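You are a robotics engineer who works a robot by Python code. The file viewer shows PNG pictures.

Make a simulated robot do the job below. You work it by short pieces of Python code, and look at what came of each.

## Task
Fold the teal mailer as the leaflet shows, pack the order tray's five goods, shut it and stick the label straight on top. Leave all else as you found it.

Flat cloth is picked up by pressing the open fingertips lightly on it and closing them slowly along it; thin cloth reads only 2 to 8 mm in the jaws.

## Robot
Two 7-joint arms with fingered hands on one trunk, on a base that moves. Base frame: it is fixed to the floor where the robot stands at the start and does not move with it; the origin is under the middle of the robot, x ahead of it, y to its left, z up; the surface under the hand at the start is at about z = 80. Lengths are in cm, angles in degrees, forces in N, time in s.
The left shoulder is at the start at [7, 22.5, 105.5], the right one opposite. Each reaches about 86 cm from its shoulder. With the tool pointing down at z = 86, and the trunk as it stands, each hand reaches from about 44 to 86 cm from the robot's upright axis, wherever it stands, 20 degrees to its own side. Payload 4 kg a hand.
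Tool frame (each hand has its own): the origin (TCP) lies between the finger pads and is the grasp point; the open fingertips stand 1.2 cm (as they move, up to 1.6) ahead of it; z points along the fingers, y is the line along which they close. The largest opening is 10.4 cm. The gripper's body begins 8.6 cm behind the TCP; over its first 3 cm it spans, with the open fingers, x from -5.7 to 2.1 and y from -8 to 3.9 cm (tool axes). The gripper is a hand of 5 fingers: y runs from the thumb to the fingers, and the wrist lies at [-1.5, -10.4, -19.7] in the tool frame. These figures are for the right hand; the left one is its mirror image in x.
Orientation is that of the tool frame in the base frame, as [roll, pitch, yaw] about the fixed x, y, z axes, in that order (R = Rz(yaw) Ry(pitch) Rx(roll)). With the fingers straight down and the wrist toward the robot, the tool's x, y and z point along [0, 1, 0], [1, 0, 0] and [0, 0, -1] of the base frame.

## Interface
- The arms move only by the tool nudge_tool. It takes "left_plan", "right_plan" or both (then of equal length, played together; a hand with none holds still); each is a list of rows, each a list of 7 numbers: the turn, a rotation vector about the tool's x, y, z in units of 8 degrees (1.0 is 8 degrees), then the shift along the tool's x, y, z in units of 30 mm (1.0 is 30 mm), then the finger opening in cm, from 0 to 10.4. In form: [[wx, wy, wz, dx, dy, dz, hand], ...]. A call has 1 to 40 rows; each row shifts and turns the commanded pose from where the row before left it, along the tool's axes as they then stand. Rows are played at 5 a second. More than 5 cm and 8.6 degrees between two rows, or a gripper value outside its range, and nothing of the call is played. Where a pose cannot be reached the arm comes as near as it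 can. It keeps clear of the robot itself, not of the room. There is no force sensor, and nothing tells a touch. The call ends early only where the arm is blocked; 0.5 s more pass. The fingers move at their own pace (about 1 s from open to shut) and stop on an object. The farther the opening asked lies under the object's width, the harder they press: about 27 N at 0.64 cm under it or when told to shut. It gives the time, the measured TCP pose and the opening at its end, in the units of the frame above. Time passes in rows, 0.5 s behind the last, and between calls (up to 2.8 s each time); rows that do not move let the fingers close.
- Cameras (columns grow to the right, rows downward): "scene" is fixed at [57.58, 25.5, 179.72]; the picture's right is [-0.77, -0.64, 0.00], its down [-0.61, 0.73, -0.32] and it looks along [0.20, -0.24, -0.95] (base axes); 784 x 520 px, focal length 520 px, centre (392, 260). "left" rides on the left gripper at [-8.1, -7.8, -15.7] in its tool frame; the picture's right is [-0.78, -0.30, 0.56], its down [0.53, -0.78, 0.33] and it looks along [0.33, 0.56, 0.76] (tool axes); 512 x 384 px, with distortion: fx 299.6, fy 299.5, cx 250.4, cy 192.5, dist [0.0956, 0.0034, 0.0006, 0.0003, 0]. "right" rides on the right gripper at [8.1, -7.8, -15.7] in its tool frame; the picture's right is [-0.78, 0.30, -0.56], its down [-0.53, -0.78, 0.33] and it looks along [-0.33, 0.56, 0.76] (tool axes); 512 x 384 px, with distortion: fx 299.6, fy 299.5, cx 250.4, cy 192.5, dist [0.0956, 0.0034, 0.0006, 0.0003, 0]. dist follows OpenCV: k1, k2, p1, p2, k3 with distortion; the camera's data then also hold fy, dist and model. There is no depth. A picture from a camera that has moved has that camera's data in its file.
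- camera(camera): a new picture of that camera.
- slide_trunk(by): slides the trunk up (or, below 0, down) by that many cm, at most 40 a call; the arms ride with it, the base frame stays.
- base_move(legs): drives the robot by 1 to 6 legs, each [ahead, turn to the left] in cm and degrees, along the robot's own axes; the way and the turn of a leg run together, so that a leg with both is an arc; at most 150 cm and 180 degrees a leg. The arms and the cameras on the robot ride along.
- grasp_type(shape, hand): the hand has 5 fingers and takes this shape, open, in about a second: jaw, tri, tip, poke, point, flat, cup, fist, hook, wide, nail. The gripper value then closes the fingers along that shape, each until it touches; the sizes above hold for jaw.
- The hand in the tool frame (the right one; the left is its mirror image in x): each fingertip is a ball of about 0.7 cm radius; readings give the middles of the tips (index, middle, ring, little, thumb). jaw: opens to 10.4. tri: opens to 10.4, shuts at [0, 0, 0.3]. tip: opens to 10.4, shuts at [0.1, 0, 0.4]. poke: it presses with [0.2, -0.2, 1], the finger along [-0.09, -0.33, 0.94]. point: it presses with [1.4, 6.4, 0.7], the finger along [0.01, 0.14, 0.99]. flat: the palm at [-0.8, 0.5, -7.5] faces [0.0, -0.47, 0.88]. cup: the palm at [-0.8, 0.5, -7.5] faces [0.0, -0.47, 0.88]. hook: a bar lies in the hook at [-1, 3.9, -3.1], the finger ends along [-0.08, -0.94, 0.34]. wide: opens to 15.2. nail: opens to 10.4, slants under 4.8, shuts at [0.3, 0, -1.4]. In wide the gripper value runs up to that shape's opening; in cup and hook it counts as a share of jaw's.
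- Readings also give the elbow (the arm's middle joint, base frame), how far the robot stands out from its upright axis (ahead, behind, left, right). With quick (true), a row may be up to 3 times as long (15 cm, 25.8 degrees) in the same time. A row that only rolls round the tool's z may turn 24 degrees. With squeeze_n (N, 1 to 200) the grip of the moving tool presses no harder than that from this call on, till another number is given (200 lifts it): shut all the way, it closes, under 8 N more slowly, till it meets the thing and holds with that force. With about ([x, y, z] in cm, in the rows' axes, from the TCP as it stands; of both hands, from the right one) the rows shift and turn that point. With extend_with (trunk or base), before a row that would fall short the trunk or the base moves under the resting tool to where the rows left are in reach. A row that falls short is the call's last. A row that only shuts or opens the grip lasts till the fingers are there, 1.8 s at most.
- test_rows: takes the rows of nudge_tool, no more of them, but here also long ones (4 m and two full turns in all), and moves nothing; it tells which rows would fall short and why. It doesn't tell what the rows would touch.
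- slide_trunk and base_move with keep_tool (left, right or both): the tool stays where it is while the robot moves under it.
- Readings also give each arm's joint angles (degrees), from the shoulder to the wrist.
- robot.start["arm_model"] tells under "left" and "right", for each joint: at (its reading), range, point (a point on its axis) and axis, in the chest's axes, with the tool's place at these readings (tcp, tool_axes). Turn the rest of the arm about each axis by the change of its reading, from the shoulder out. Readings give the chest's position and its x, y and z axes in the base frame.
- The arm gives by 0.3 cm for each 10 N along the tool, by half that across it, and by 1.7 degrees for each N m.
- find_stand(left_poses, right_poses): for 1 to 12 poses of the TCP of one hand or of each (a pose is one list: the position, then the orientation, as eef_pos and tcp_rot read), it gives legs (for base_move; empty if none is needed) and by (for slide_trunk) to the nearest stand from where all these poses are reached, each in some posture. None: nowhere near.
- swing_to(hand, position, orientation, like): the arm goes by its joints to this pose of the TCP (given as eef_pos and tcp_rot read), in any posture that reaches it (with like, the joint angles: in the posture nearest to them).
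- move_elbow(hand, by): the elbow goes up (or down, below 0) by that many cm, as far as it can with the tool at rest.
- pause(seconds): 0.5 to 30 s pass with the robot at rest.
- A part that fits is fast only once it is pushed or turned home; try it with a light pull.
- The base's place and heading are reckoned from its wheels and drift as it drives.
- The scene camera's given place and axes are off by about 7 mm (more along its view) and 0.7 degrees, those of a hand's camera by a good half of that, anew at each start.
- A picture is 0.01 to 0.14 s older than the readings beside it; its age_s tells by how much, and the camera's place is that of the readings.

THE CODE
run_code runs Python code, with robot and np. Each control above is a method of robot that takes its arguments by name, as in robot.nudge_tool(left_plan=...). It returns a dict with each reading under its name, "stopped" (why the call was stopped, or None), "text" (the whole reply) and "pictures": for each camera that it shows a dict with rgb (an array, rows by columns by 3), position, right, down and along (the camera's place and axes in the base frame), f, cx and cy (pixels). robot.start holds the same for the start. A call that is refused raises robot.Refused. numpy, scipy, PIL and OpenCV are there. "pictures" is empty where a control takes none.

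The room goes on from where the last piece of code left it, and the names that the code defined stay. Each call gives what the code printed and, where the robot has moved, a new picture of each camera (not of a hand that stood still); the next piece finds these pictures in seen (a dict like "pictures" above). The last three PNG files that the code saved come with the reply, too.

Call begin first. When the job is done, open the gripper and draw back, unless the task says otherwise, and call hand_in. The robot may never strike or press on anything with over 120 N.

Request:
begin()

```text
The code runs in /workdir/runs/start0.
clock: 0.0
left_eef_pos: [51.9, 29.54, 91.96]
left_tcp_rot: [-180.0, -0.1, 90.0]
left_opening: 10.37
left_shape: jaw
left_fingertips: [[-0.58, 5.81, 0.29], [1.06, 5.85, 0.4], [2.81, 5.94, -0.02], [4.34, 5.74, -1.86], [0.0, -5.84, 0.19]]
left_joint angles: [41.1, 33.5, -5.2, 118.8, 37.6, -114.8, 21.4]
left_elbow: [26.51, 40.65, 86.03]
right_eef_pos: [50.83, -16.82, 101.26]
right_tcp_rot: [180.0, -0.1, 90.0]
right_opening: 10.33
right_shape: jaw
right_fingertips: [[0.6, 5.77, 0.28], [-1.12, 5.87, 0.4], [-2.86, 5.93, 0.01], [-4.35, 5.71, -1.96], [-0.03, -5.95, 0.26]]
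right_joint angles: [77.2, 36.6, -42.5, 116.6, 58.5, -115.2, 56.2]
right_elbow: [33.85, -41.36, 100.82]
trunk travel left (down, up): [-55.0, 39.0]
robot x, y, heading: [-0.15, -0.36, 0.0]
stands out: [59.5, 27.0, 48.0, 48.9]
chest position: [0.06, -0.13, 105.51]
chest axes: [[1.0, 0.0, -0.0002], [0.0, 1.0, 0.0], [0.0002, 0.0, 1.0]]
at 0 s; pictures: scene, right, left
```

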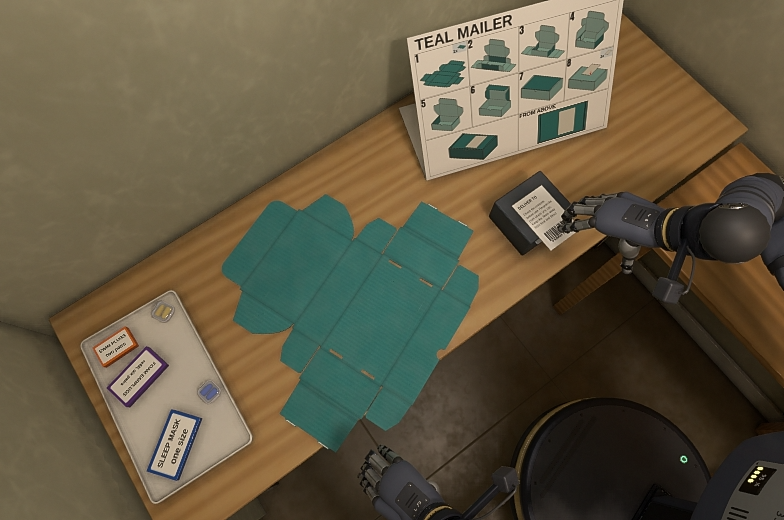

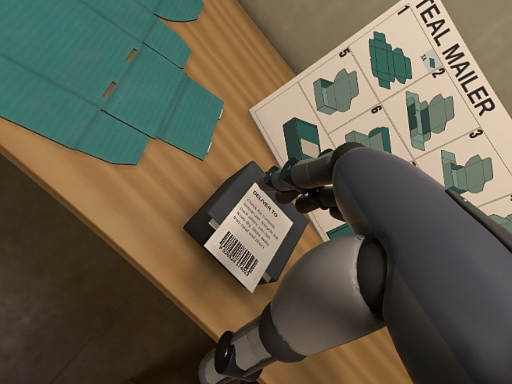

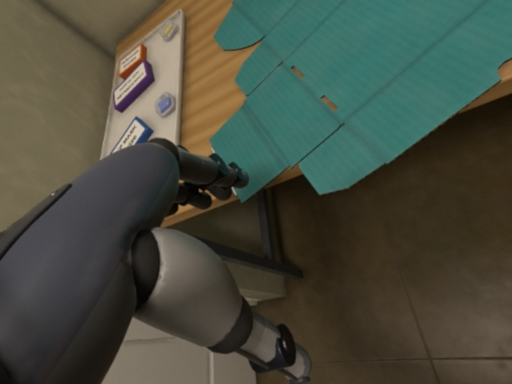

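```python
import numpy as np, cv2
from PIL import Image
s=robot.start
print(s.keys())
print(s['arm_model'])
for k,v in s['pictures'].items():
    print(k,{a:b for a,b in v.items() if a!='rgb'})
im=s['pictures']['scene']['rgb']
Image.fromarray(im[0:190,395:635]).resize((1440,1140),Image.LANCZOS).save('a.png')
Image.fromarray(im[170:470,200:500]).resize((1200,1200),Image.LANCZOS).save('b.png')
Image.fromarray(im[270:520,50:300]).resize((1000,1000),Image.LANCZOS).save('c.png')
```

```text
dict_keys(['stopped', 'text', 'clock', 'left_eef_pos', 'left_tcp_rot', 'left_opening', 'left_shape', 'left_fingertips', 'left_joint angles', 'left_elbow', 'right_eef_pos', 'right_tcp_rot', 'right_opening', 'right_shape', 'right_fingertips', 'right_joint angles', 'right_elbow', 'trunk travel left (down, up)', 'robot x, y, heading', 'stands out', 'chest position', 'chest axes', 'pictures', 'arm_model'])
{'left': {'at': [41.11, 33.48, -5.18, 118.77, 37.64, -114.79, 21.41], 'range': [[-66.0, 170.0], [-23.0, 147.0], [-147.0, 147.0], [2.0, 144.0], [-164.0, 164.0], [-115.0, 115.0], [-172.0, 172.0]], 'point': [[6.98, 15.5, 0.01], [6.98, 22.5, 0.01], [12.41, 27.96, -6.21], [26.65, 40.55, -19.49], [32.55, 38.15, -11.63], [41.46, 31.17, 6.15], [44.77, 31.17, 1.76]], 'axis': [[0.0, -1.0, 0.0], [0.7534, 0.0, 0.6576], [-0.5485, -0.5516, 0.6284], [0.2933, -0.8307, -0.4732], [-0.4224, 0.3315, -0.8436], [-0.2916, -0.931, -0.2198], [-0.602, 0.0, 0.7985]], 'slides': [False, False, False, False, False, False, False], 'tcp': [51.91, 29.67, -13.57], 'tool_axes': [[0.0, 1.0, 0.0], [1.0, 0.0, 0.0002], [0.0002, 0.0, -1.0]]}, 'right': {'at': [77.22, 36.58, -42.54, 116.64, 58.53, -115.17, 56.24], 'range': [[-66.0, 170.0], [-23.0, 147.0], [-147.0, 147.0], [2.0, 144.0], [-164.0, 164.0], [-115.0, 115.0], [-172.0, 172.0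]], 'point': [[6.98, -15.5, 0.01], [6.98, -22.5, 0.01], [14.73, -28.4, -1.75], [33.94, -41.09, -4.59], [37.28, -34.2, 2.03], [40.35, -18.34, 15.57], [43.66, -18.34, 11.17]], 'axis': [[0.0, -1.0, 0.0], [-0.221, 0.0, -0.9753], [0.7831, -0.596, -0.1775], [-0.2788, -0.5916, 0.7565], [0.1458, 0.7525, 0.6423], [0.664, -0.5557, 0.5003], [0.6018, 0.0, -0.7987]], 'slides': [False, False, False, False, False, False, False], 'tcp': [50.8, -16.84, -4.16], 'tool_axes': [[0.0001, 1.0, 0.0], [1.0, -0.0001, 0.0], [0.0, 0.0, -1.0]]}}
scene {'position': array([ 57.58,  25.5 , 179.72]), 'right': array([-0.7671, -0.6415,  0.    ]), 'down': array([-0.6086,  0.7278, -0.3162]), 'along': array([ 0.2028, -0.2426, -0.9487]), 'f': 520.1, 'cx': 392.0, 'cy': 260.0, 'age_s': 0.078}
right {'position': array([ 43.06,  -8.73, 117.05]), 'right': array([ 0.2946, -0.7763,  0.5573]), 'down': array([-0.7769, -0.5342, -0.3332]), 'along': array([ 0.5564, -0.3348, -0.7605]), 'f': 299.6, 'cx': 250.4, 'cy': 192.5, 'fy': 299.5, 'dist': array([0.0956, 0.0034, 0.0006, 0.0003, 0.    ]), 'model': 'radial', 'age_s': 0.09}
left {'position': array([ 44.19,  21.51, 107.64]), 'right': array([-0.2965, -0.776 , -0.5567]), 'down': array([-0.7772,  0.5348, -0.3317]), 'along': array([ 0.5551,  0.3343, -0.7616]), 'f': 299.6, 'cx': 250.4, 'cy': 192.5, 'fy': 299.5, 'dist': array([0.0956, 0.0034, 0.0006, 0.0003, 0.    ]), 'model': 'radial', 'age_s': 0.083}
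at 0 s; pictures: a.png, b.png, c.png
```

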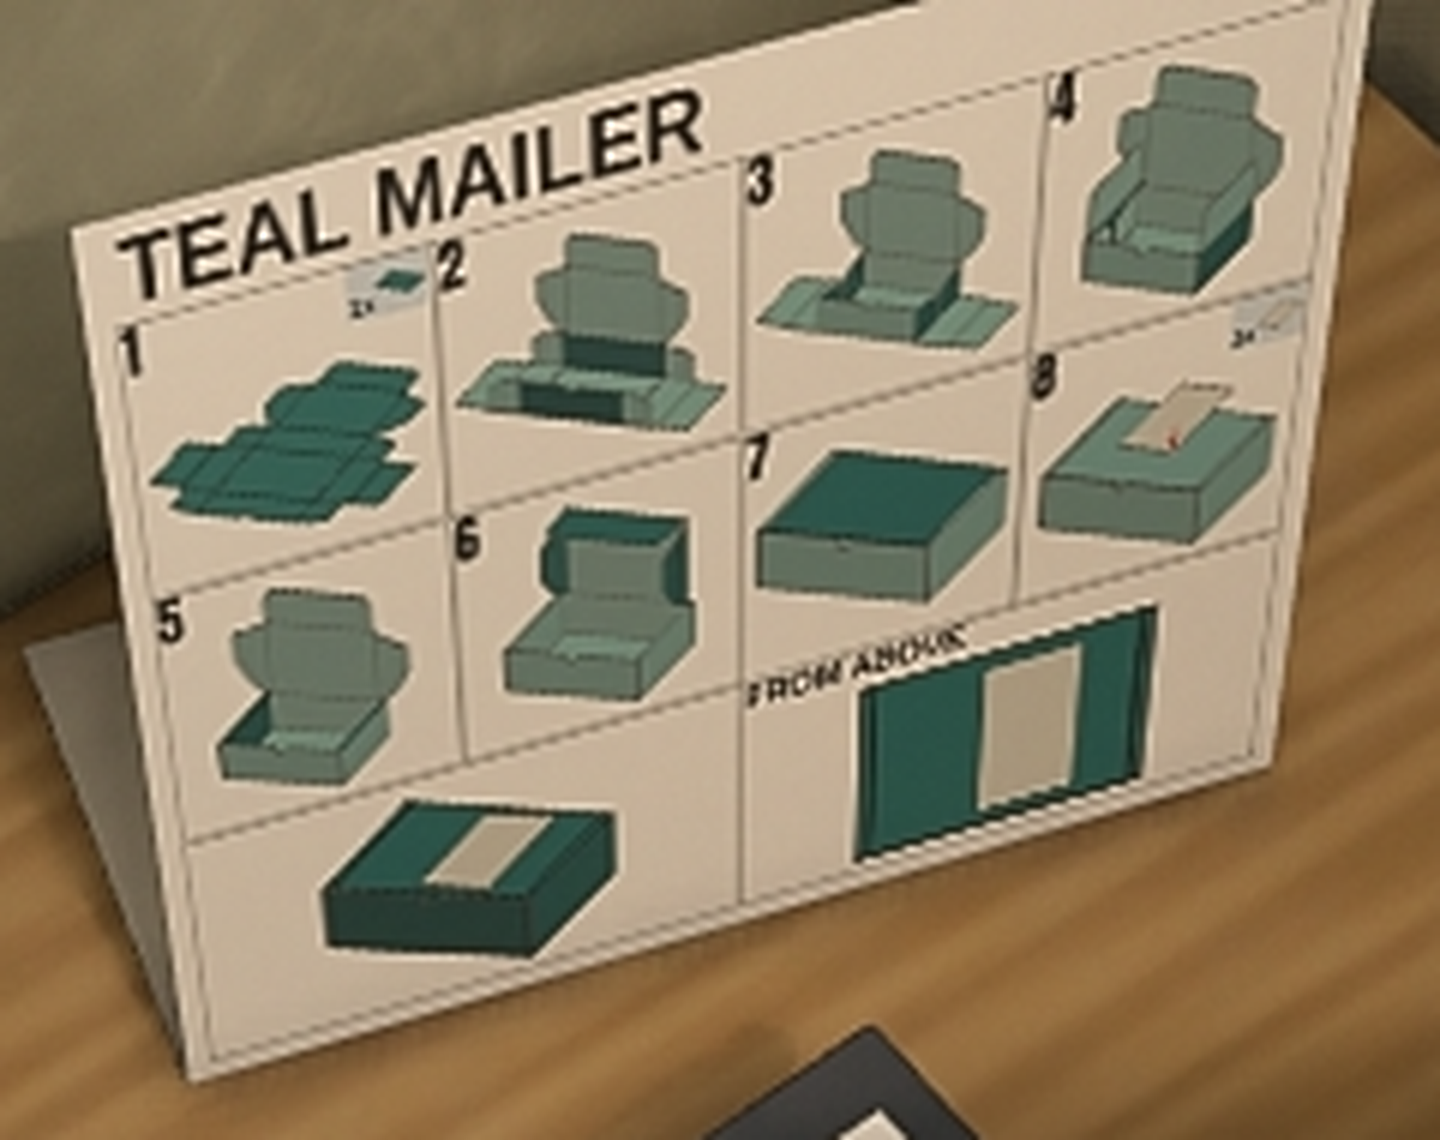

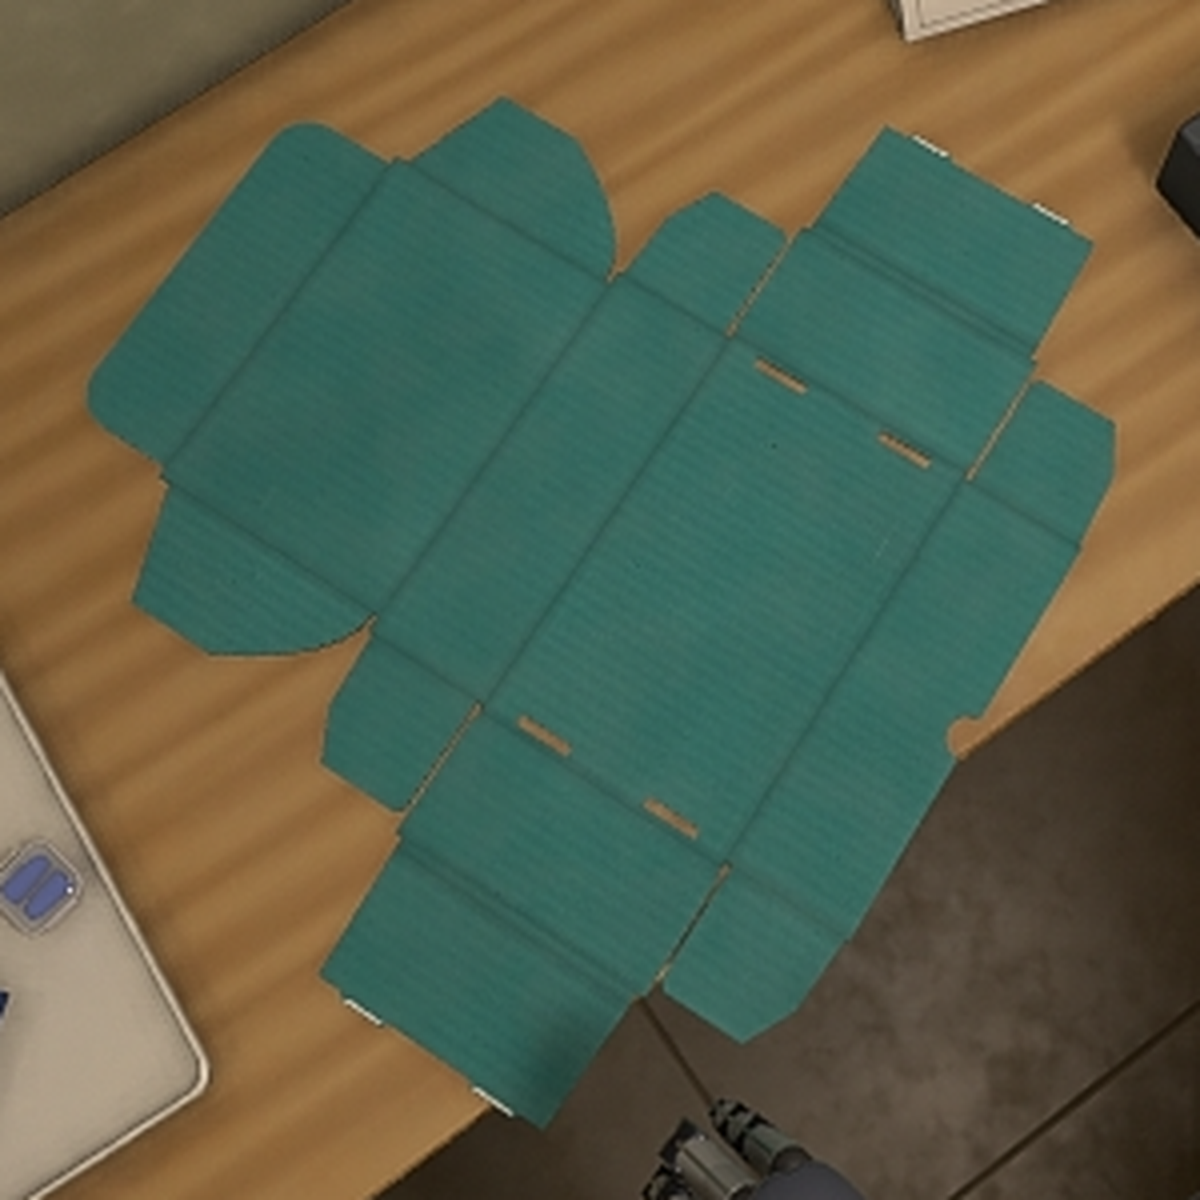

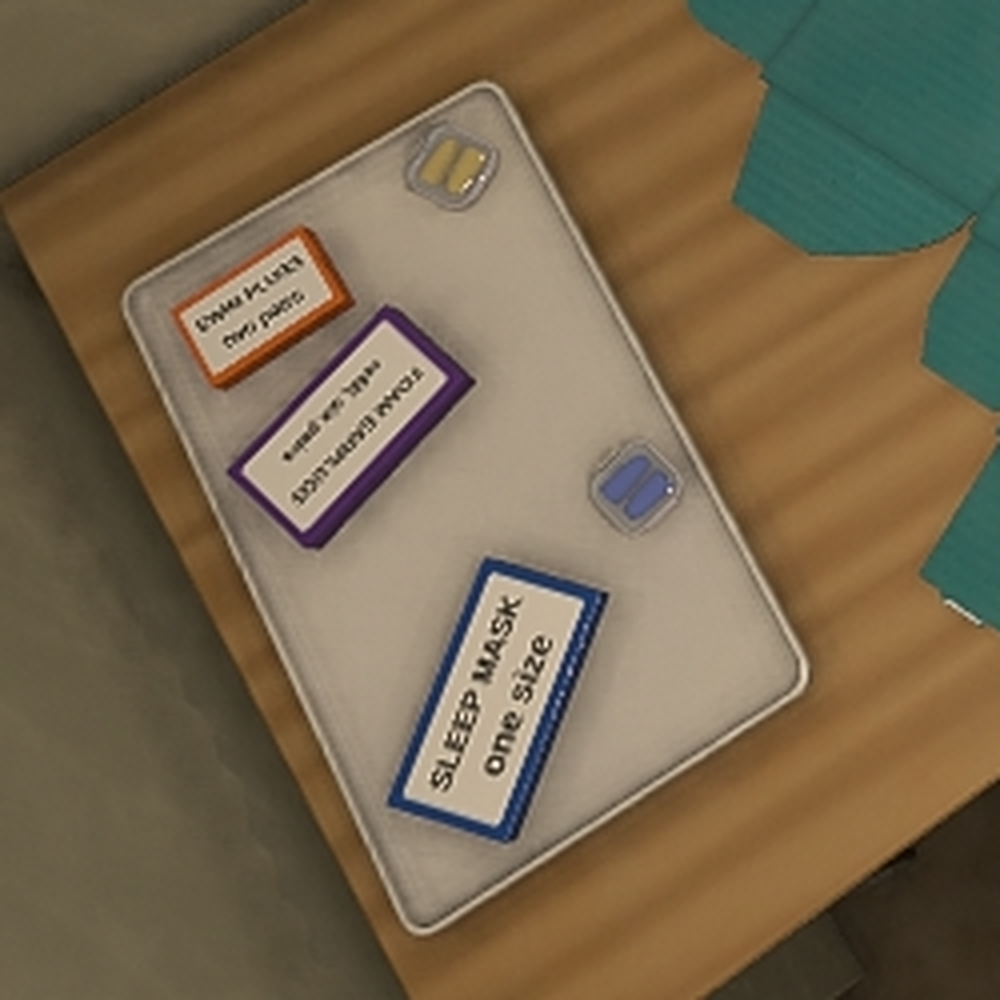

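```python
from scipy.spatial.transform import Rotation as Rot
import time
np.set_printoptions(precision=2,suppress=True,linewidth=150)
def ray(p,u,v):
    if 'dist' in p:
        K=np.array([[p['f'],0,p['cx']],[0,p['fy'],p['cy']],[0,0,1]])
        x,y=cv2.undistortPoints(np.array([[[u,v]]],float),K,np.array(p['dist'],float))[0,0]
    else:
        x,y=(u-p['cx'])/p['f'],(v-p['cy'])/p['f']
    d=np.array(p['along'])+x*np.array(p['right'])+y*np.array(p['down'])
    return np.array(p['position'],float),d/np.linalg.norm(d)
def bp(p,u,v,z=80):
    o,d=ray(p,u,v); return o+d*(z-o[2])/d[2]
def proj(p,P):
    P=np.asarray(P,float); Q=P-np.array(p['position'])
    Z=Q@np.array(p['along']); x=Q@np.array(p['right'])/Z; y=Q@np.array(p['down'])/Z
    if 'dist' in p:
        k1,k2,p1,p2,k3=p['dist']; r2=x*x+y*y; f=1+k1*r2+k2*r2**2+k3*r2**3
        x,y=x*f+2*p1*x*y+p2*(r2+2*x*x), y*f+p1*(r2+2*y*y)+2*p2*x*y
    u=p['f']*x+p['cx']; v=p.get('fy',p['f'])*y+p['cy']
    u=np.where(Z>0,u,-1e4)
    return np.stack([u,v],-1)
def tri(obs):
    A=np.zeros((3,3));b=np.zeros(3);L=[]
    for p,u,v in obs:
        o,d=ray(p,u,v);M=np.eye(3)-np.outer(d,d);A+=M;b+=M@o;L.append((o,M))
    X=np.linalg.solve(A,b)
    return X,[round(float(np.linalg.norm(M@(X-o))),2) for o,M in L]
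def topmap(p,x0,x1,y0,y1,z=80,s=10,name='m.png',grid=5):
    # picture up = +x, left = +y
    xs=x1-np.arange(int((x1-x0)*s))/s; ys=y1-np.arange(int((y1-y0)*s))/s
    X,Y=np.meshgrid(xs,ys,indexing='ij')
    uv=proj(p,np.stack([X,Y,np.full_like(X,z)],-1)).astype(np.float32)
    im=cv2.remap(np.ascontiguousarray(p['rgb']),uv[...,0],uv[...,1],cv2.INTER_CUBIC)
    if grid:
        ov=im.copy()
        for x in np.arange(np.ceil(x0/grid)*grid,x1,grid):
            r=int(round((x1-x)*s)); cv2.line(ov,(0,r),(im.shape[1],r),(255,255,255),1)
        for y in np.arange(np.ceil(y0/grid)*grid,y1,grid):
            c=int(round((y1-y)*s)); cv2.line(ov,(c,0),(c,im.shape[0]),(255,255,255),1)
        im=cv2.addWeighted(ov,0.25,im,0.75,0)
        for x in np.arange(np.ceil(x0/grid)*grid,x1,grid):
            cv2.putText(im,'%g'%x,(2,int((x1-x)*s)-2),0,0.45,(255,255,0),1)
        for y in np.arange(np.ceil(y0/grid)*grid,y1,grid):
            cv2.putText(im,'%g'%y,(int((y1-y)*s)+2,12),0,0.45,(255,255,0),1)
    if name: Image.fromarray(im).save(name)
    return im
def crop(p,u0,v0,u1,v1,k=4,name='z.png'):
    im=p['rgb'][v0:v1,u0:u1]
    Image.fromarray(im).resize((im.shape[1]*k,im.shape[0]*k),Image.LANCZOS).save(name)
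S0=s['pictures']['scene']
topmap(S0,20,125,-70,80,s=10)
```

```text
at 0 s; pictures: m.png
```

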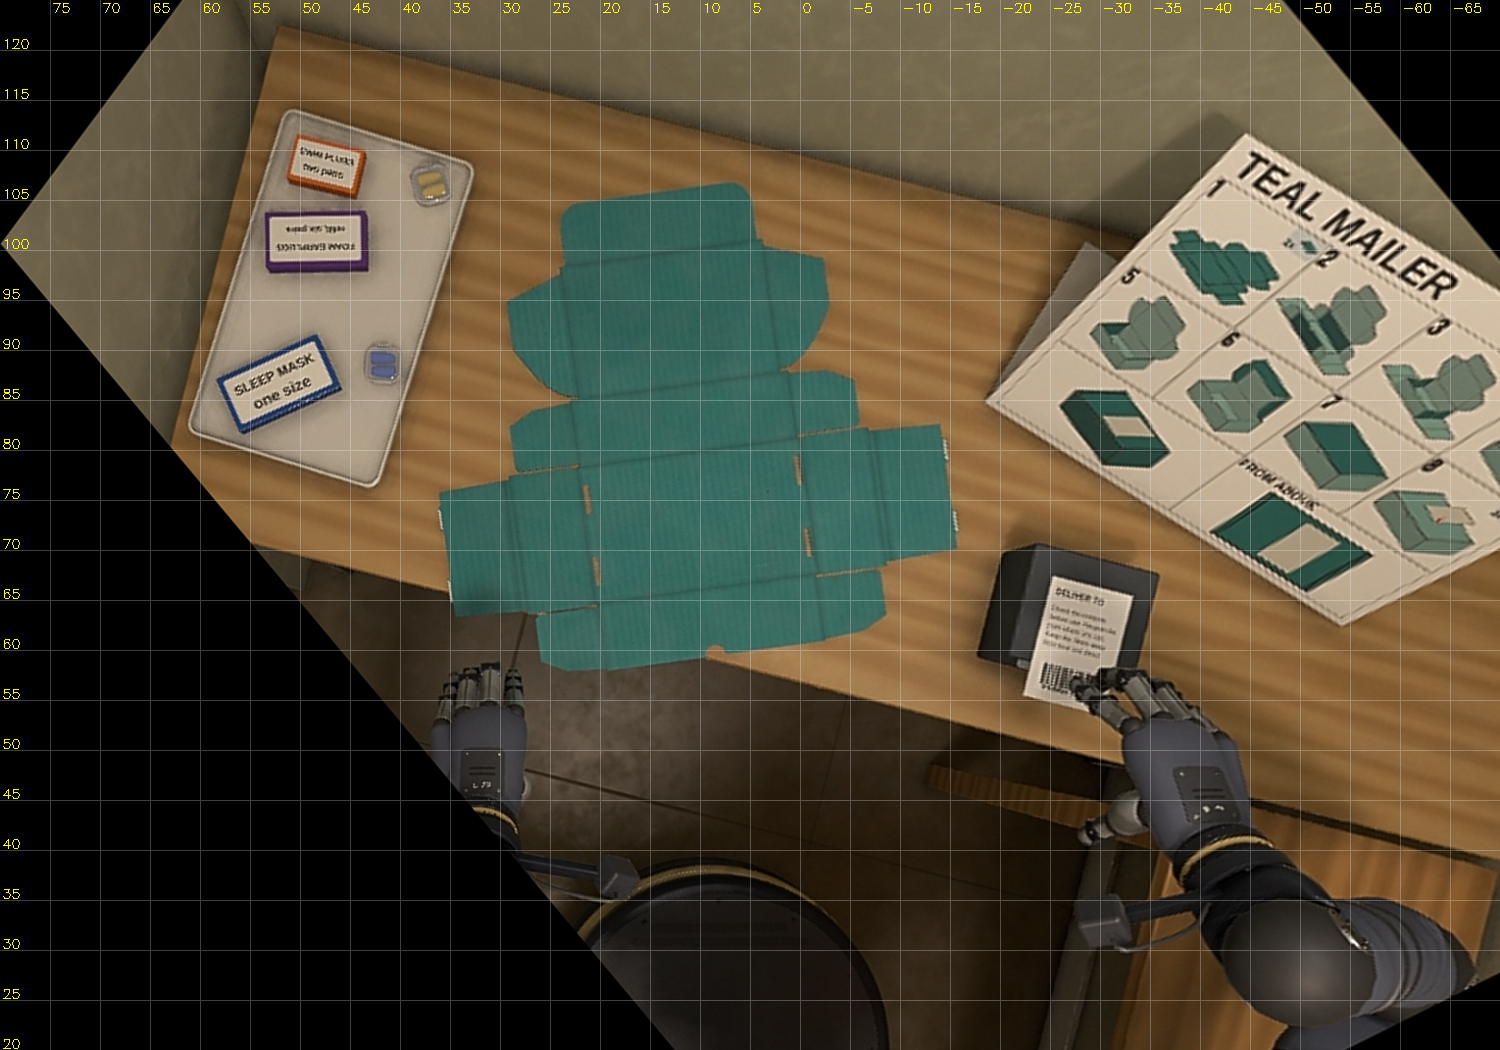

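```python
from scipy.spatial.transform import Slerp
H={'L':'left','R':'right'}
last=dict(robot.start)
def RPY(r): return Rot.from_euler('xyz',r,degrees=True).as_matrix()
def toRPY(R): return Rot.from_matrix(R).as_euler('xyz',degrees=True)
def meas(h,r=None):
    r=r or last
    return np.array(r[H[h]+'_eef_pos'],float),RPY(r[H[h]+'_tcp_rot'])
cmd={h:list(meas(h)) for h in 'LR'}
grip={'L':10.4,'R':10.4}
def upd(r,resync=''):
    for k,v in r.items():
        if k!='pictures': last[k]=v
    for h in resync: cmd[h]=list(meas(h))
    if r.get('stopped'): print('STOPPED:',r['stopped'])
    return r
def status(hs='LR'):
    for h in hs:
        p,R=meas(h)
        print(h,'pos',p,'rpy',toRPY(R),'open',last[H[h]+'_opening'],'err',p-cmd[h][0],'%.1f'%np.degrees(Rot.from_matrix(cmd[h][1].T@R).magnitude()),'q',np.round(last[H[h]+'_joint angles']).astype(int).tolist(),'elb',np.round(last[H[h]+'_elbow']).tolist())
def Rx(a): return Rot.from_euler('x',a,degrees=True).as_matrix()
def Ry(a): return Rot.from_euler('y',a,degrees=True).as_matrix()
def Rz(a): return Rot.from_euler('z',a,degrees=True).as_matrix()
DOWN=np.array([[0,1,0],[1,0,0],[0,0,-1.]])
def ori(yaw=0,pitch=0,roll=0):
    # yaw: heading of the tool y (wrist->fingers); pitch>0: fingers swing forward/up; roll about the heading
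    return Rz(yaw)@Rx(roll)@Ry(-pitch)@DOWN
def rows_from(h,poses):
    p,R=cmd[h]; rows=[]
    for (q,Q,g) in poses:
        w=np.degrees(Rot.from_matrix(R.T@Q).as_rotvec())/8; d=R.T@(q-p)/3
        rows.append([*map(float,w),*map(float,d),float(g)]); p,R=q,Q
    return rows
def interp(a,b,n):
    sl=Slerp([0,1],Rot.from_matrix([a[1],b[1]]))
    return [(a[0]+(b[0]-a[0])*t,sl(t).as_matrix(),a[2]+(b[2]-a[2])*t) for t in np.arange(1,n+1)/n]
def nst(a,b,v,w):
    return max(1,int(np.ceil(np.linalg.norm(b[0]-a[0])/v-1e-6)),int(np.ceil(np.degrees(Rot.from_matrix(a[1].T@b[1]).magnitude())/w-1e-6)))
def build(W,v=2.5,w=7):
    # W: dict hand-> list of (p,R,g); None keeps the last value
    cur={h:(cmd[h][0],cmd[h][1],grip[h]) for h in W}; out={h:[] for h in W}
    for i in range(max(len(x) for x in W.values())):
        nx={}
        for h in W:
            t=W[h][i] if i<len(W[h]) and W[h][i] is not None else (None,None,None)
            t=tuple(t)+(None,)*(3-len(t))
            nx[h]=(cur[h][0] if t[0] is None else np.array(t[0],float),cur[h][1] if t[1] is None else t[1],cur[h][2] if t[2] is None else t[2])
        n=max(nst(cur[h],nx[h],v,w) for h in W)
        for h in W: out[h]+=interp(cur[h],nx[h],n)
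        cur=nx
    return out
def go(L=None,R=None,v=2.5,w=7,test=False,quiet=False,**kw):
    W={h:(x if isinstance(x,list) else [x]) for h,x in (('L',L),('R',R)) if x is not None}
    P=build(W,v,w); n=len(next(iter(P.values())))
    if test:
        k=max(1,int(np.ceil(n/39)))
        a={H[h]+'_plan':rows_from(h,P[h][::-1][::k][::-1]) for h in P}
        r=robot.test_rows(**a); print(r['text']); return r
    for i in range(0,n,40):
        a={H[h]+'_plan':rows_from(h,P[h][i:i+40]) for h in P}
        r=robot.nudge_tool(**a,**kw)
        for h in P:
            q,Q,g=P[h][i:i+40][-1]; cmd[h]=[q,Q]; grip[h]=g
        upd(r)
        if r.get('stopped'):
            print(r['text']); 
            for h in P: cmd[h]=list(meas(h))
            break
    if not quiet: status(''.join(P))
    return r
def cam(c):
    r=robot.camera(camera=c); return r['pictures'][c]
r=upd(robot.slide_trunk(by=18),'LR'); print(r['text'])
```

```text
clock: 2.8
left_eef_pos: [52.01, 29.55, 109.88]
left_tcp_rot: [-180.0, -0.1, 90.0]
left_opening: 10.37
left_shape: jaw
left_fingertips: [[-0.58, 5.81, 0.29], [1.06, 5.85, 0.4], [2.81, 5.94, -0.02], [4.34, 5.74, -1.86], [0.0, -5.84, 0.19]]
left_joint angles: [41.6, 33.5, -5.3, 118.7, 37.8, -115.1, 21.5]
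left_elbow: [26.73, 40.69, 103.98]
right_eef_pos: [50.9, -16.92, 119.36]
right_tcp_rot: [-179.9, -0.1, 90.0]
right_opening: 10.33
right_shape: jaw
right_fingertips: [[0.6, 5.77, 0.28], [-1.12, 5.87, 0.4], [-2.86, 5.93, 0.01], [-4.35, 5.71, -1.96], [-0.03, -5.95, 0.26]]
right_joint angles: [77.5, 36.4, -42.3, 116.4, 58.6, -115.5, 56.1]
right_elbow: [33.77, -40.87, 118.83]
trunk travel left (down, up): [-73.0, 21.0]
robot x, y, heading: [-0.15, -0.36, 0.0]
stands out: [59.6, 27.0, 48.0, 48.8]
chest position: [0.04, 0.11, 123.15]
chest axes: [[1.0, 0.0, -0.0007], [0.0, 1.0, -0.0001], [0.0007, 0.0001, 1.0]]
at 3 s; pictures: scene, right, left
```

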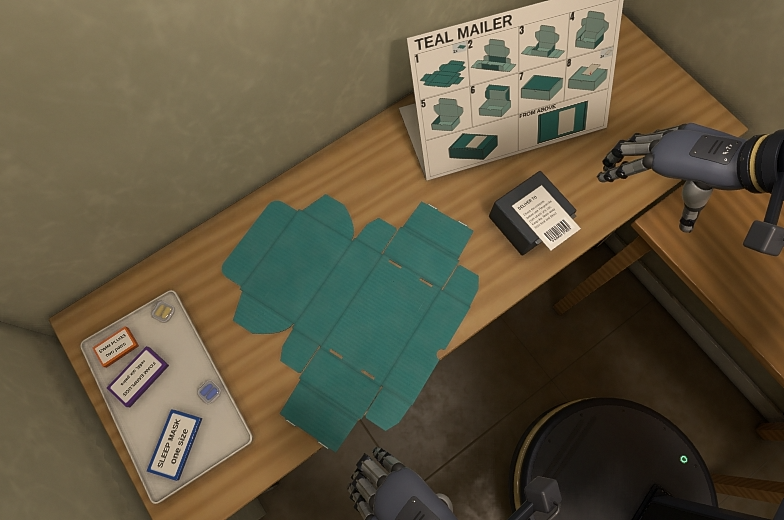

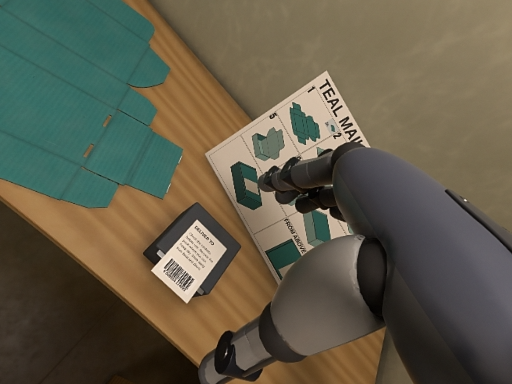

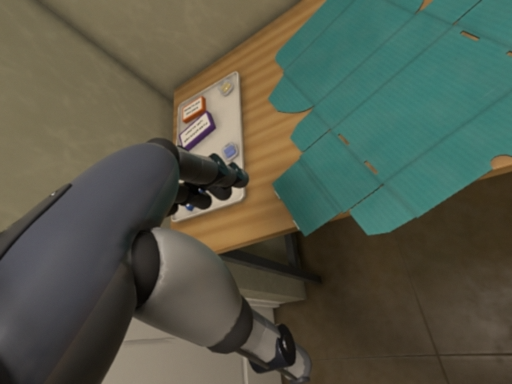

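```python
A1=dict(seen)
go(R=([52,-30,107],ori(-50,20),10.4),test=True)
go(R=([52,-30,107],ori(-50,20),10.4))
p=cam('right'); crop(p,0,0,400,300,3,'z.png')
```

```text
every row is in reach
right fingertips at the last pose, as now bent (base frame): [[56.0, -33.8, 108.7], [54.8, -35.0, 108.7], [53.4, -36.0, 109.0], [51.7, -36.3, 110.8], [48.4, -25.8, 104.8]]
R pos [ 52.03 -30.12 107.15] rpy [159.8  -0.3  40.1] open 10.38 err [ 0.03 -0.12  0.15] 0.4 q [89, 52, -92, 124, 36, -115, 111] elb [29.0, -47.0, 123.0]
at 5 s; pictures: scene, right, z.png
```

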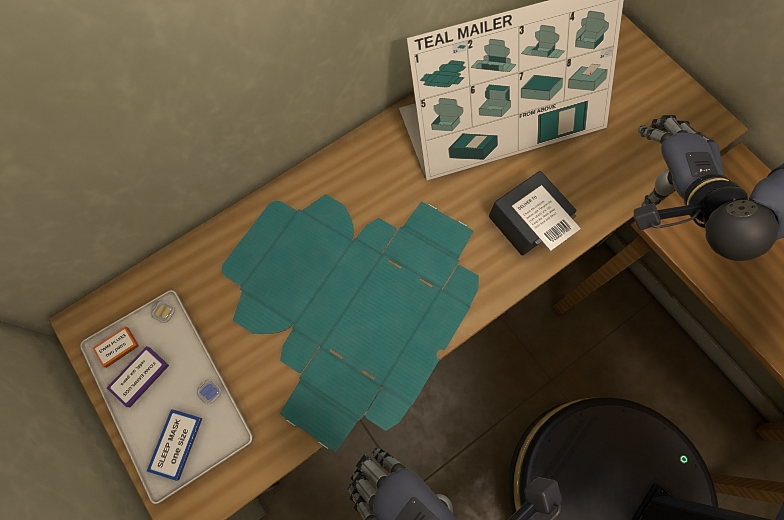

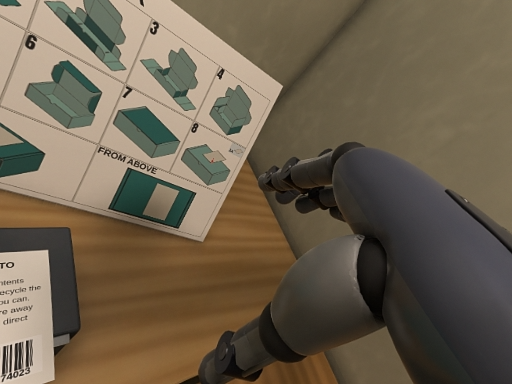

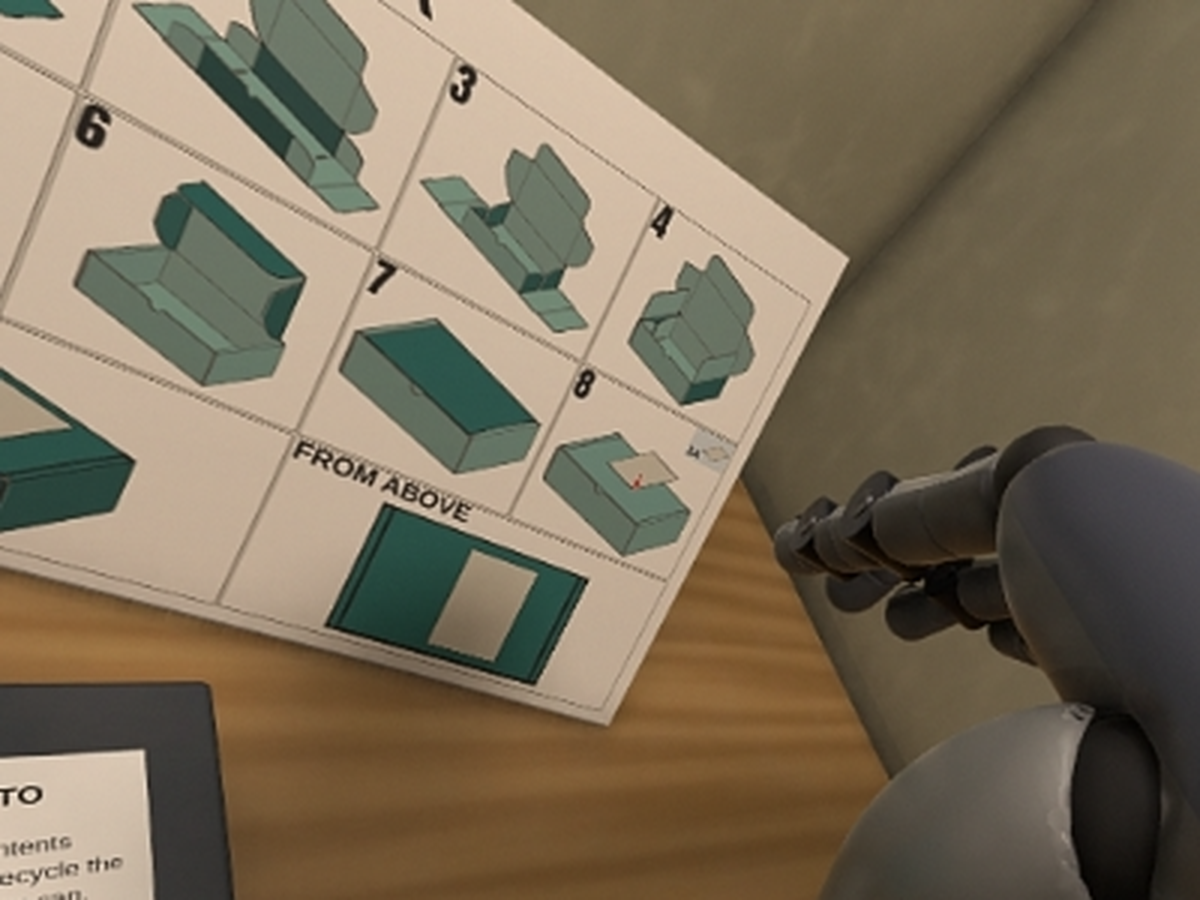

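```python
pA=p
go(R=([58,-22,104],ori(-12,25),10.4))
pB=cam('right'); crop(pB,0,0,400,300,3,'z.png')
```

```text
R pos [ 58.   -22.01 103.96] rpy [154.9   0.3  77.9] open 10.38 err [ 0.   -0.01 -0.04] 0.3 q [88, 54, -99, 123, 20, -80, 94] elb [28.0, -48.0, 122.0]
at 7 s; pictures: scene, right, z.png
```

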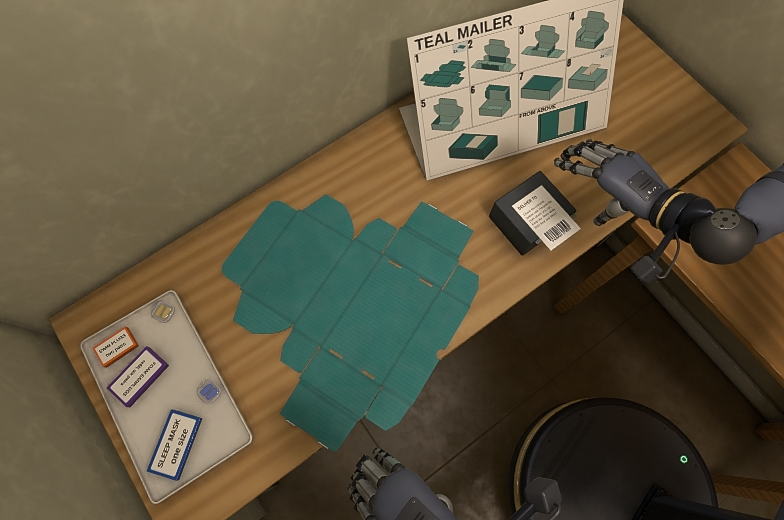

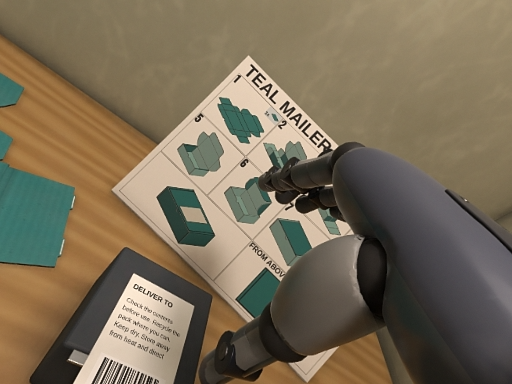

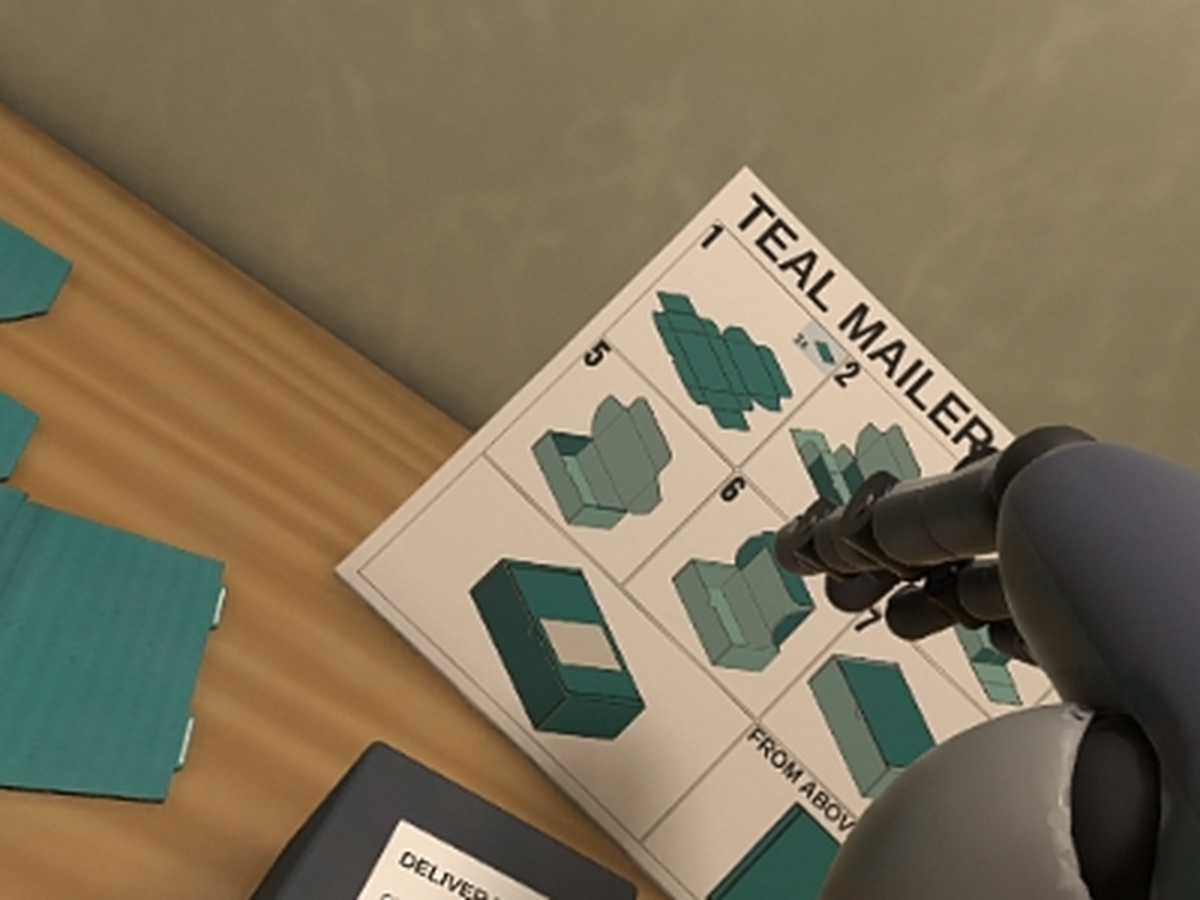

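```python
BL=tri([(S0,427.2,180.2),(pB,112,190.3)]);TL=tri([(S0,407,38),(pB,248.3,55.5)]);BR=tri([(S0,607,127.5),(pA,203.3,241.5),(pB,306,382)])
print(BL,TL,BR)
def rect(p,O,U,V,w,h,name):
    a,b=np.meshgrid(np.linspace(0,1,w),np.linspace(0,1,h))
    P=O+a[...,None]*U+b[...,None]*V
    uv=proj(p,P).astype(np.float32)
    im=cv2.remap(np.ascontiguousarray(p['rgb']),uv[...,0],uv[...,1],cv2.INTER_CUBIC)
    Image.fromarray(im).save(name)
U=BR[0]-BL[0];V=BL[0]-TL[0]; print(np.linalg.norm(U),np.linalg.norm(V))
rect(pA,TL[0]-0.03*U,U*1.06,V*1.05,1400,int(1400*np.linalg.norm(V)/np.linalg.norm(U)),'a.png')
rect(S0,TL[0]-0.03*U,U*1.06,V*1.05,1400,int(1400*np.linalg.norm(V)/np.linalg.norm(U)),'b.png')
R0=robot.start['pictures']['right'];L0=robot.start['pictures']['left']
print(tri([(S0,395,264),(R0,131.5,56)]),tri([(S0,426,282.5),(R0,110,89)]),tri([(S0,336,353.7),(L0,297,73)]),tri([(S0,367.7,374.5),(L0,329,103)]))
```

```text
(array([ 84.69, -18.65,  79.83]), [0.02, 0.02]) (array([ 97.4 , -26.54, 106.21]), [0.32, 0.32]) (array([ 62.06, -55.68,  78.34]), [0.34, 0.25, 0.33])
43.426424055112264 30.3218217712072
(array([77.9 ,  0.23, 80.27]), [0.12, 0.12]) (array([70.66, -0.66, 80.51]), [0.09, 0.09]) (array([74.88, 21.52, 80.68]), [0.2, 0.2]) (array([67.75, 20.56, 80.76]), [0.15, 0.15])
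at 7 s; pictures: a.png, b.png
```

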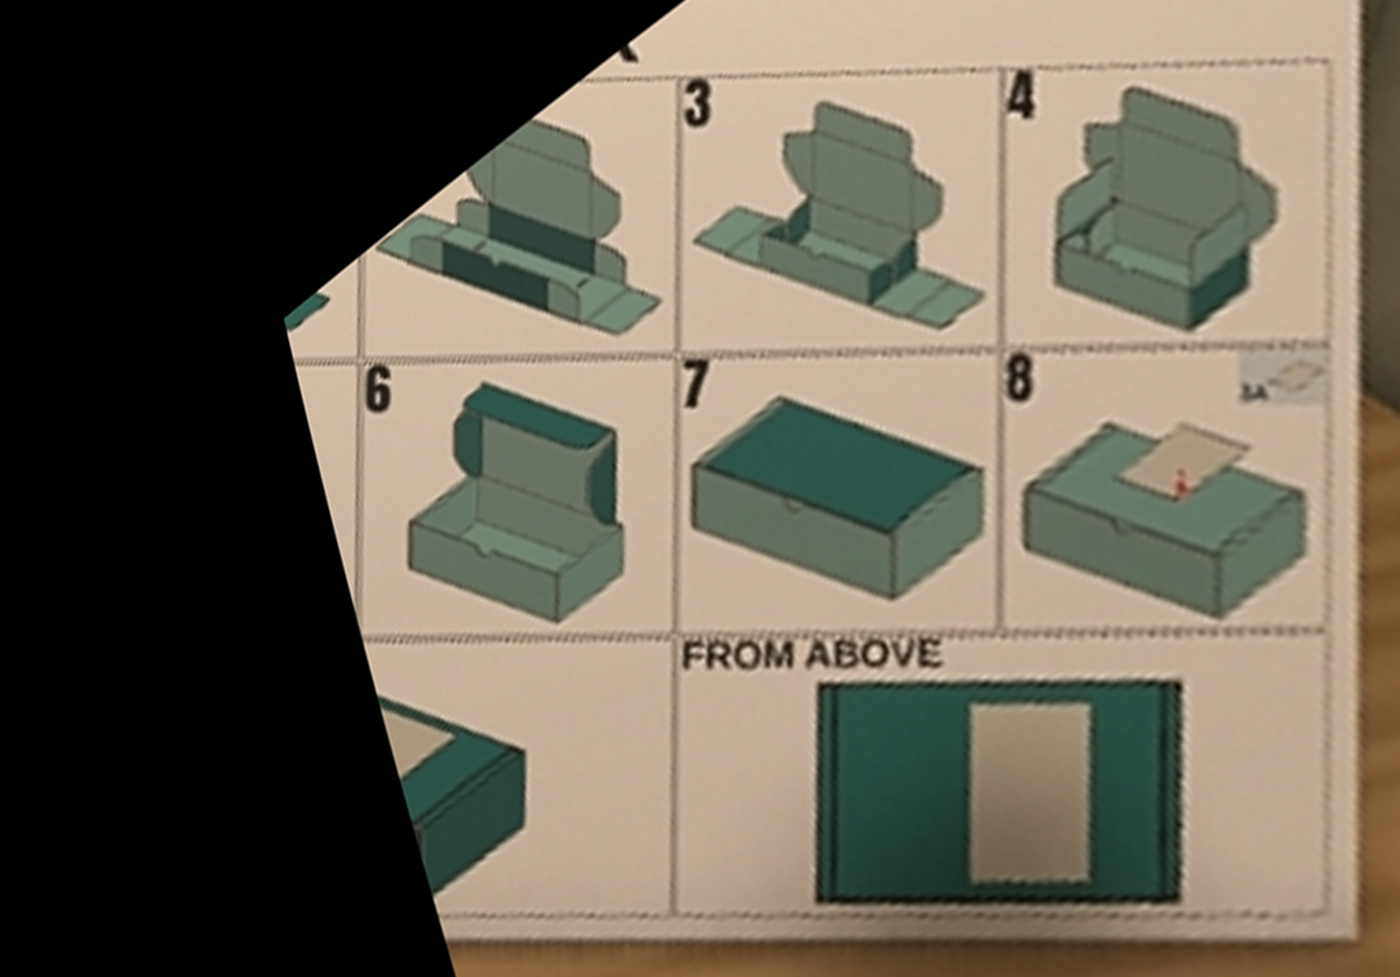

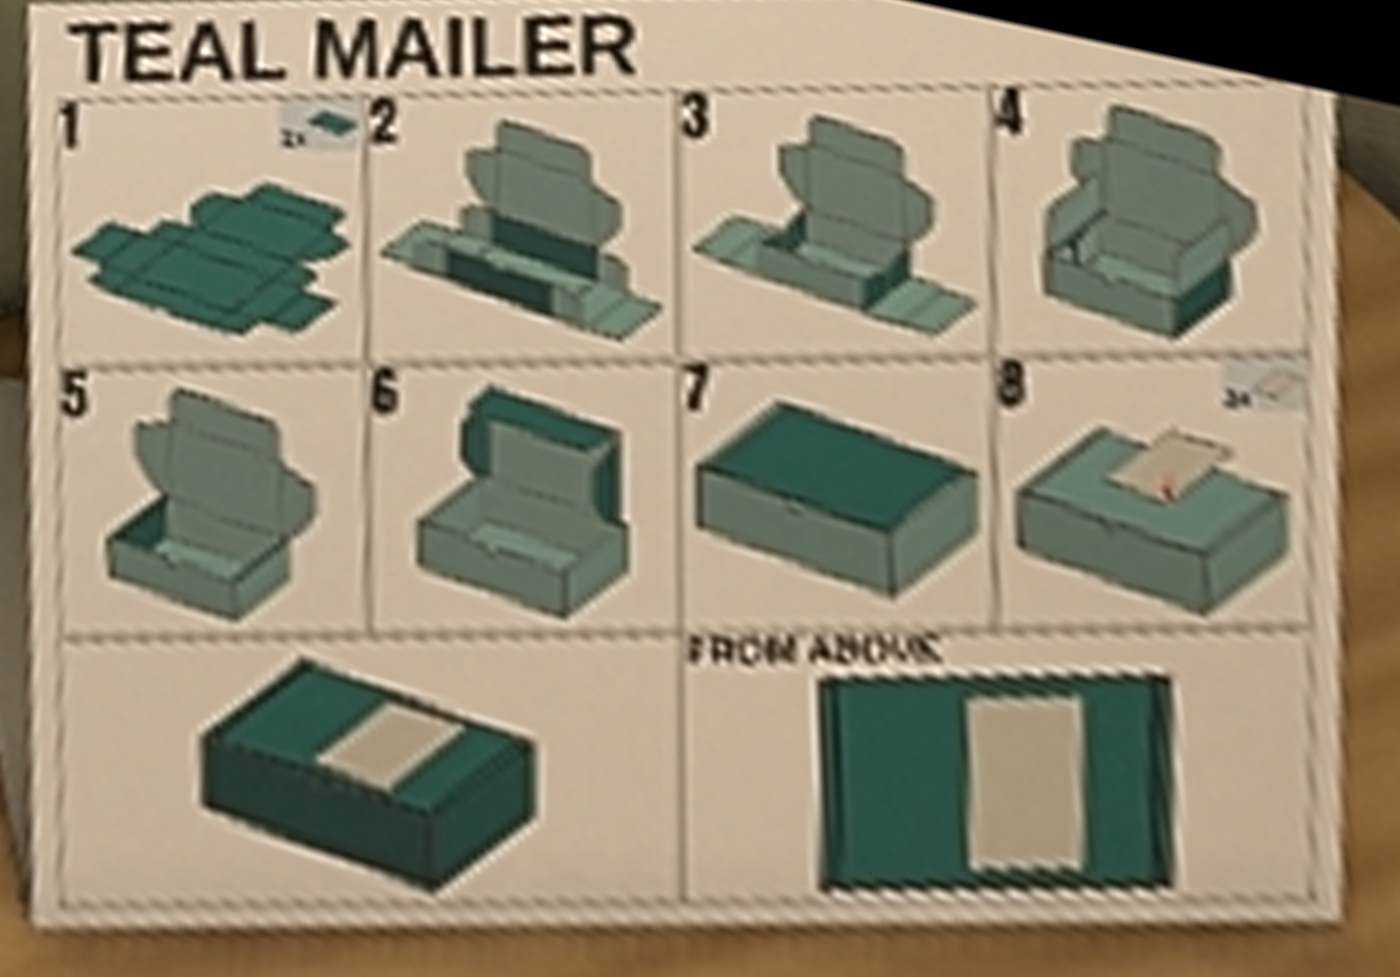

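```python
def fmap(p,O,yaw,x0,x1,y0,y1,z=80.3,s=20,name='m.png',grid=2):
    q=dict(p); R=Rz(-yaw); O=np.array([O[0],O[1],0.])
    q['position']=R@(np.array(p['position'])-O)
    for k in('right','down','along'): q[k]=R@np.array(p[k])
    return topmap(q,x0,x1,y0,y1,z,s,name,grid)
sl=np.array([bp(S0,*u,80.3) for u in [(395.2,264),(426.2,282.6),(336.2,353.8),(367.8,374.6)]])
print(sl,sl.mean(0)); d=(sl[2]+sl[3]-sl[0]-sl[1])/2; print(d,np.degrees(np.arctan2(-d[0],d[1])))
fmap(S0,sl.mean(0),np.degrees(np.arctan2(-d[0],d[1])),-16,36,-28,28,s=24)
```

```text
[[77.8   0.31 80.3 ]
 [70.59 -0.65 80.3 ]
 [74.91 21.3  80.3 ]
 [67.77 20.39 80.3 ]] [72.77 10.34 80.3 ]
[-2.85 21.01  0.  ] 7.722407623813908
at 7 s; pictures: m.png
```

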